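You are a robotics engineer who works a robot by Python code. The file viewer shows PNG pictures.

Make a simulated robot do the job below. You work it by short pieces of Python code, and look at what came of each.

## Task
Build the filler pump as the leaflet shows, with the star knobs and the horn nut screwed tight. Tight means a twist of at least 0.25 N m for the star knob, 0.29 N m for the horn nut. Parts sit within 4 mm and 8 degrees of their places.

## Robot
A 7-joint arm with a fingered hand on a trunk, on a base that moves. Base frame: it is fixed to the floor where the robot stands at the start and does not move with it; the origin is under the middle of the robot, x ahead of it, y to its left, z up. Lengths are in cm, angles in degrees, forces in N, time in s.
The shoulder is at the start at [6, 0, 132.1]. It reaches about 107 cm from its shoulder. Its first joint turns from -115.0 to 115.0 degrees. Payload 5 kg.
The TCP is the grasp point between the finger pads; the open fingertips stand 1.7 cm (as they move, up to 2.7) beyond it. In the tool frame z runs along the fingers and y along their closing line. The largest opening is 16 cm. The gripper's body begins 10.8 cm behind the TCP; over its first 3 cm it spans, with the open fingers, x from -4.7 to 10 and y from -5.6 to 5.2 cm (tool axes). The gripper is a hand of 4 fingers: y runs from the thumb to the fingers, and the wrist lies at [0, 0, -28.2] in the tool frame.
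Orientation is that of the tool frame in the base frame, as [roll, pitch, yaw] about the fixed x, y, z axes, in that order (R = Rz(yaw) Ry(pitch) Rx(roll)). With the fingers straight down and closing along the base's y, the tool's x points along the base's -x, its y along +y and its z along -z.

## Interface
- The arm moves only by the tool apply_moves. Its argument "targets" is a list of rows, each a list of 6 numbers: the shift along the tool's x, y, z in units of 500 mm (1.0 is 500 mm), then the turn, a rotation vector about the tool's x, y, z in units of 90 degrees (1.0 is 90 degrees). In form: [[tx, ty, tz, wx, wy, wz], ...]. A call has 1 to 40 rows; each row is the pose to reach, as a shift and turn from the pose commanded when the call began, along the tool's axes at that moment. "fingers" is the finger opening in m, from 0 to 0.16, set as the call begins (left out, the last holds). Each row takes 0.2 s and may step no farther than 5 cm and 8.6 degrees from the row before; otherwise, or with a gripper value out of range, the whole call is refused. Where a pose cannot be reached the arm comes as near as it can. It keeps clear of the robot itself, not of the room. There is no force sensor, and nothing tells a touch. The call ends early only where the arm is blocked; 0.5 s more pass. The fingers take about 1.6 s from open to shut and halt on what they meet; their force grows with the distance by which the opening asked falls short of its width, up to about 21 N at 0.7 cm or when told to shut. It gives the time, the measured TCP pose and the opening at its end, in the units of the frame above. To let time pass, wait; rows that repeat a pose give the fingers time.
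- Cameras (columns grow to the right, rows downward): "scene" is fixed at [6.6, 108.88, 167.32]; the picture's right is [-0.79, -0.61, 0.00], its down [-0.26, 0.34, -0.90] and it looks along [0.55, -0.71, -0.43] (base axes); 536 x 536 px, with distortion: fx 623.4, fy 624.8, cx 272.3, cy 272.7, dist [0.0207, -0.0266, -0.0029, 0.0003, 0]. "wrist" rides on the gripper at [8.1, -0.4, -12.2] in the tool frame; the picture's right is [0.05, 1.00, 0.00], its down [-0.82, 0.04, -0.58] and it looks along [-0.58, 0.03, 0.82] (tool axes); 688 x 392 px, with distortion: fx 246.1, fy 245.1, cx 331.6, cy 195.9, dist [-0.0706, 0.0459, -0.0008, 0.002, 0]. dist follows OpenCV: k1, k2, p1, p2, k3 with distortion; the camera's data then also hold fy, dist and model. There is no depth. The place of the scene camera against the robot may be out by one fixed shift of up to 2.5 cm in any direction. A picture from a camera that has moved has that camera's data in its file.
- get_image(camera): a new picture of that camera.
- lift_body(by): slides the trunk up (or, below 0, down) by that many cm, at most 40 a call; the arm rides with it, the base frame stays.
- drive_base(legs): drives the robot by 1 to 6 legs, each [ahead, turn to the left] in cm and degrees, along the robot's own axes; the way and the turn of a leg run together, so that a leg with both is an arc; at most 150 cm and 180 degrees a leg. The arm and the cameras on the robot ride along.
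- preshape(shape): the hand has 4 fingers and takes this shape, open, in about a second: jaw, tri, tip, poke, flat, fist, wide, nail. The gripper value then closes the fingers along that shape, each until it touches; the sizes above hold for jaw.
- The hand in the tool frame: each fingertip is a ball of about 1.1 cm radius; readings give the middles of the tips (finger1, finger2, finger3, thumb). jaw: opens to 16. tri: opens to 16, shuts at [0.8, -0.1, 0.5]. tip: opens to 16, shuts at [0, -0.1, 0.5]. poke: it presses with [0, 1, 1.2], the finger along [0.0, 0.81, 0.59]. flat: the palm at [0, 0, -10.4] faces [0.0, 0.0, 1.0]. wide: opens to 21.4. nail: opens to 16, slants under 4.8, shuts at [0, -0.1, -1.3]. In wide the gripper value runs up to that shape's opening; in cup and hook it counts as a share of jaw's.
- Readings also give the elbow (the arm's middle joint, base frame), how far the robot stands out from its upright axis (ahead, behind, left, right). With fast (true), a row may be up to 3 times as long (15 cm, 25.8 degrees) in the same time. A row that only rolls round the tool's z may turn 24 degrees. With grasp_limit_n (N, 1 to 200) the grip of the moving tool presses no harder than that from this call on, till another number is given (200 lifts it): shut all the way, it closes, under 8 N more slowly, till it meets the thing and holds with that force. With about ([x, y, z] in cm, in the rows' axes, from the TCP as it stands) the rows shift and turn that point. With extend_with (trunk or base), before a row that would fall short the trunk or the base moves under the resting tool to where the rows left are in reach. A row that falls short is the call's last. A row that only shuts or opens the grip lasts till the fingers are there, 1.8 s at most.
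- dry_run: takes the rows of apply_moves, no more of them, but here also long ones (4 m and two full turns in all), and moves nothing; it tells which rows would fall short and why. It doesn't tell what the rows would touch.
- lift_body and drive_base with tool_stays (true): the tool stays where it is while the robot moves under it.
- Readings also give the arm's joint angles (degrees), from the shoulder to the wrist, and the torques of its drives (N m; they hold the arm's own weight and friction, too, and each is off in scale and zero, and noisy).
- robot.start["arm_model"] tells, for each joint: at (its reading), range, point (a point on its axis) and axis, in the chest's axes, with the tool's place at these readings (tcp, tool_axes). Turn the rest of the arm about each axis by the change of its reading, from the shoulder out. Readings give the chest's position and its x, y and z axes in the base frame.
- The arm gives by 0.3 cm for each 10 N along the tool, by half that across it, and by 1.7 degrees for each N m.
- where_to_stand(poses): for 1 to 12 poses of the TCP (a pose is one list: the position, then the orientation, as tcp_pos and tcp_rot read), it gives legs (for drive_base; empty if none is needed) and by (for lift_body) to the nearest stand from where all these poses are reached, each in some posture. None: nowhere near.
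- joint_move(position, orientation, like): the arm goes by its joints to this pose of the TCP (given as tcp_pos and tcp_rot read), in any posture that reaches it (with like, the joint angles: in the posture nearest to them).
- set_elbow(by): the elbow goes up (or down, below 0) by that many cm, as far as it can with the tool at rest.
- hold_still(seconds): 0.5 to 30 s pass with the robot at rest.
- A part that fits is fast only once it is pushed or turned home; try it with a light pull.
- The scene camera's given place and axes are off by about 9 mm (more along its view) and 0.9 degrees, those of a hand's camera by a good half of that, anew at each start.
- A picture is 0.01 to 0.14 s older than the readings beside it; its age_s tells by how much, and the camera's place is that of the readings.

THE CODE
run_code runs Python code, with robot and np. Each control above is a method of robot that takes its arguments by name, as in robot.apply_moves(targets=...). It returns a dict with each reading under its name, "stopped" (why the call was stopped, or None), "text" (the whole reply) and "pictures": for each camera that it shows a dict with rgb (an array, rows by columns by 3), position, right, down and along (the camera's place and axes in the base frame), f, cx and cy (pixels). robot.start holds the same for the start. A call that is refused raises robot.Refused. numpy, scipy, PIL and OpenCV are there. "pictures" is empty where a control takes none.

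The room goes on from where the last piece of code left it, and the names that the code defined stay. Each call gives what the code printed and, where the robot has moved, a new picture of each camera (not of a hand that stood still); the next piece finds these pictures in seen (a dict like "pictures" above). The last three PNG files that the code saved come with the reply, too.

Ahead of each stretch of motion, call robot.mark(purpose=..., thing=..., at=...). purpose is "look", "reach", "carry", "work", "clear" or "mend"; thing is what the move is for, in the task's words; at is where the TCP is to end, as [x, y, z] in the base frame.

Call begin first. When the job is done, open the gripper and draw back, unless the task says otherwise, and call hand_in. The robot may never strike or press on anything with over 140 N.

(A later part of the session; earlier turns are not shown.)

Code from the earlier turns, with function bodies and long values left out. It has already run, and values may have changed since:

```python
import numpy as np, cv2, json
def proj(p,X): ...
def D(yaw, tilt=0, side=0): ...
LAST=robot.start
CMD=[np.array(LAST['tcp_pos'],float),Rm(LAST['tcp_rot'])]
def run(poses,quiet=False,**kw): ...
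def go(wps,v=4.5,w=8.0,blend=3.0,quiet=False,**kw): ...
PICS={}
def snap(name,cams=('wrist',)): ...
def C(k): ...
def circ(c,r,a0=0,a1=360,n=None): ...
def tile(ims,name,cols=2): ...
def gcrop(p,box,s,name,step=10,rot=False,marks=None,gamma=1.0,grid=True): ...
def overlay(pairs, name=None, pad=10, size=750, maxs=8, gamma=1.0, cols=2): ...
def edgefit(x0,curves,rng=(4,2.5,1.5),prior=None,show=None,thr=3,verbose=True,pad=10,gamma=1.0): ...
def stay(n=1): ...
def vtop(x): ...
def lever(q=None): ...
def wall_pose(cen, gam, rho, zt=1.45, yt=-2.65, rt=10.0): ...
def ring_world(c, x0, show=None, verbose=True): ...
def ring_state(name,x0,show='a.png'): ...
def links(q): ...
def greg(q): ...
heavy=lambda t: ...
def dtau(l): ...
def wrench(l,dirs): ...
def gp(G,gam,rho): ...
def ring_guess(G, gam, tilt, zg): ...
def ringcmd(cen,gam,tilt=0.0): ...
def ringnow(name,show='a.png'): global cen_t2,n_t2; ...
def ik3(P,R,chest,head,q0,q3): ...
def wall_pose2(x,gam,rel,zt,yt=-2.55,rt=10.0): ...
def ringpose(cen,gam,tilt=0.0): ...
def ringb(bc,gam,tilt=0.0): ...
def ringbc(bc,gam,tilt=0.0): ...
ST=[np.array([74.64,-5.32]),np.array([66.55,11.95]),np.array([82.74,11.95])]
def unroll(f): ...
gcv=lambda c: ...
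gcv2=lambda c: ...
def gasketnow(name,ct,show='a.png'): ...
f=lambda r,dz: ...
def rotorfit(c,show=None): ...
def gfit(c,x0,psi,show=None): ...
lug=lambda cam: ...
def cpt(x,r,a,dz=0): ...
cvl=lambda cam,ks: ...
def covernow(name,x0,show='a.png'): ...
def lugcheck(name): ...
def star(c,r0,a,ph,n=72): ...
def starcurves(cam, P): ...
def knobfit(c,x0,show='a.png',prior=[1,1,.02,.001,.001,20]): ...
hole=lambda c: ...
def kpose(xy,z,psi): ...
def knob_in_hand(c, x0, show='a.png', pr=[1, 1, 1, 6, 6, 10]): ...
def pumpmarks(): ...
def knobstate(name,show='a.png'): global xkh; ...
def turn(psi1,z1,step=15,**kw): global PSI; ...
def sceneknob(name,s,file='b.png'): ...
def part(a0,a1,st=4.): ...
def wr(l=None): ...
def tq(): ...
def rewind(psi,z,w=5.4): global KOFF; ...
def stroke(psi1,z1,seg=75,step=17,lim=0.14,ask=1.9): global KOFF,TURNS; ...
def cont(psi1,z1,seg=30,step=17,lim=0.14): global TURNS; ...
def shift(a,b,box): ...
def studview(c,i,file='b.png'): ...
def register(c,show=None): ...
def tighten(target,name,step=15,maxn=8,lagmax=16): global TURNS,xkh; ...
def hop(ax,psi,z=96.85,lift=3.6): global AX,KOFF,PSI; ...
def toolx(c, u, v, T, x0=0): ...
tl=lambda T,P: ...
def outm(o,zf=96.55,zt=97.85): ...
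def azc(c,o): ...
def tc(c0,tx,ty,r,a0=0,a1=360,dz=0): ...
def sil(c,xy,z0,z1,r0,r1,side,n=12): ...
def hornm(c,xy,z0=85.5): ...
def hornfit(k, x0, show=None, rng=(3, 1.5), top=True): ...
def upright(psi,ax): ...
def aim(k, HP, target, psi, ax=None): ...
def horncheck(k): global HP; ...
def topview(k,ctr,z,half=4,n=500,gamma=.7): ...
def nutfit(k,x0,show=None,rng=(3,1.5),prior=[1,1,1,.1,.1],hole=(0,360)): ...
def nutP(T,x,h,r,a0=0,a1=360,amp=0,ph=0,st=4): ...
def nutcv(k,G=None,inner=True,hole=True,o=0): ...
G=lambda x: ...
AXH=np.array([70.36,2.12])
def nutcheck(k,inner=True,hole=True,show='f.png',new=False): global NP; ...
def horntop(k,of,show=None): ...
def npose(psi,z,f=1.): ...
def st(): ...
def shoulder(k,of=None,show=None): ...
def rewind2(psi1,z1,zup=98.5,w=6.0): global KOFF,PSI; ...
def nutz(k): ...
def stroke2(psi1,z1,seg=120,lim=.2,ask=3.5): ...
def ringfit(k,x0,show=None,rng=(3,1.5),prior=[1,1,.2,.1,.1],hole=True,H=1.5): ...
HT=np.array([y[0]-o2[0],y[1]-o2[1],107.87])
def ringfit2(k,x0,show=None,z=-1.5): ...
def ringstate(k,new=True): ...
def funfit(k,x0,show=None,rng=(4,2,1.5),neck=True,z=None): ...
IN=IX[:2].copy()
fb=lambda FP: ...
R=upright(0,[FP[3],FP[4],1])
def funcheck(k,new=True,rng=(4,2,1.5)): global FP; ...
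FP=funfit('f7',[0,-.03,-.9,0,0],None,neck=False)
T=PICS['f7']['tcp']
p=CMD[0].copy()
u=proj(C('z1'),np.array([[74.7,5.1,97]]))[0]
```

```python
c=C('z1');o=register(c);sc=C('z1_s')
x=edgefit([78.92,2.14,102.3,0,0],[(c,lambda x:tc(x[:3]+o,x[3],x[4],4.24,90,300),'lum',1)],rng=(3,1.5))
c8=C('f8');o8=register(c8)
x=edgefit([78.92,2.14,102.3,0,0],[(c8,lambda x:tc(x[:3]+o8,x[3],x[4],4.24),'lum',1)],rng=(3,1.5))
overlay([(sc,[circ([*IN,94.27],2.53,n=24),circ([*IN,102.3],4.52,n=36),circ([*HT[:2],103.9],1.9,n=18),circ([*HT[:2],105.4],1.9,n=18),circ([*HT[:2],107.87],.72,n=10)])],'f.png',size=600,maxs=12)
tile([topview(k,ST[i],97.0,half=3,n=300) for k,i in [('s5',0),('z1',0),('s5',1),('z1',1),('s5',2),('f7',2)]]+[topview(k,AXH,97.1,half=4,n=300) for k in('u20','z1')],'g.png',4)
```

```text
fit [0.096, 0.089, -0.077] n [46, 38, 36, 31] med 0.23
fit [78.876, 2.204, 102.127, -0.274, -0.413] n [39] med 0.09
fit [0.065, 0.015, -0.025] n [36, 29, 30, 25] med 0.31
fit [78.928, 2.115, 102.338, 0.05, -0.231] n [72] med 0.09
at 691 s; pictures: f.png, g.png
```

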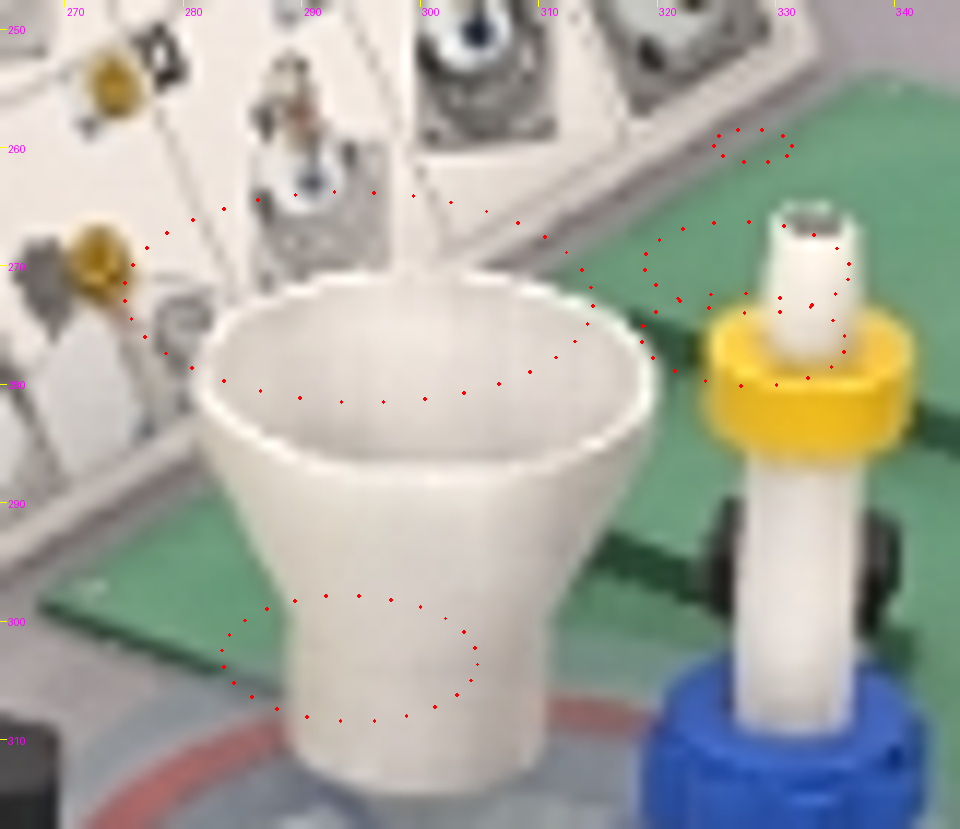

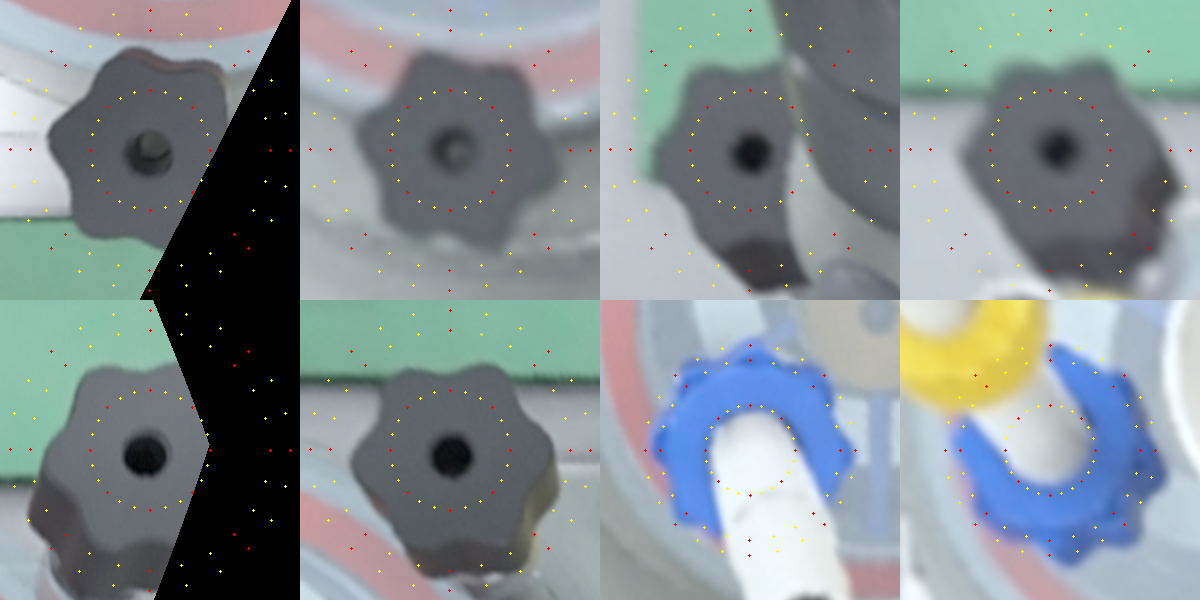

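Request:
hand_in()

```text
Handed in.
```

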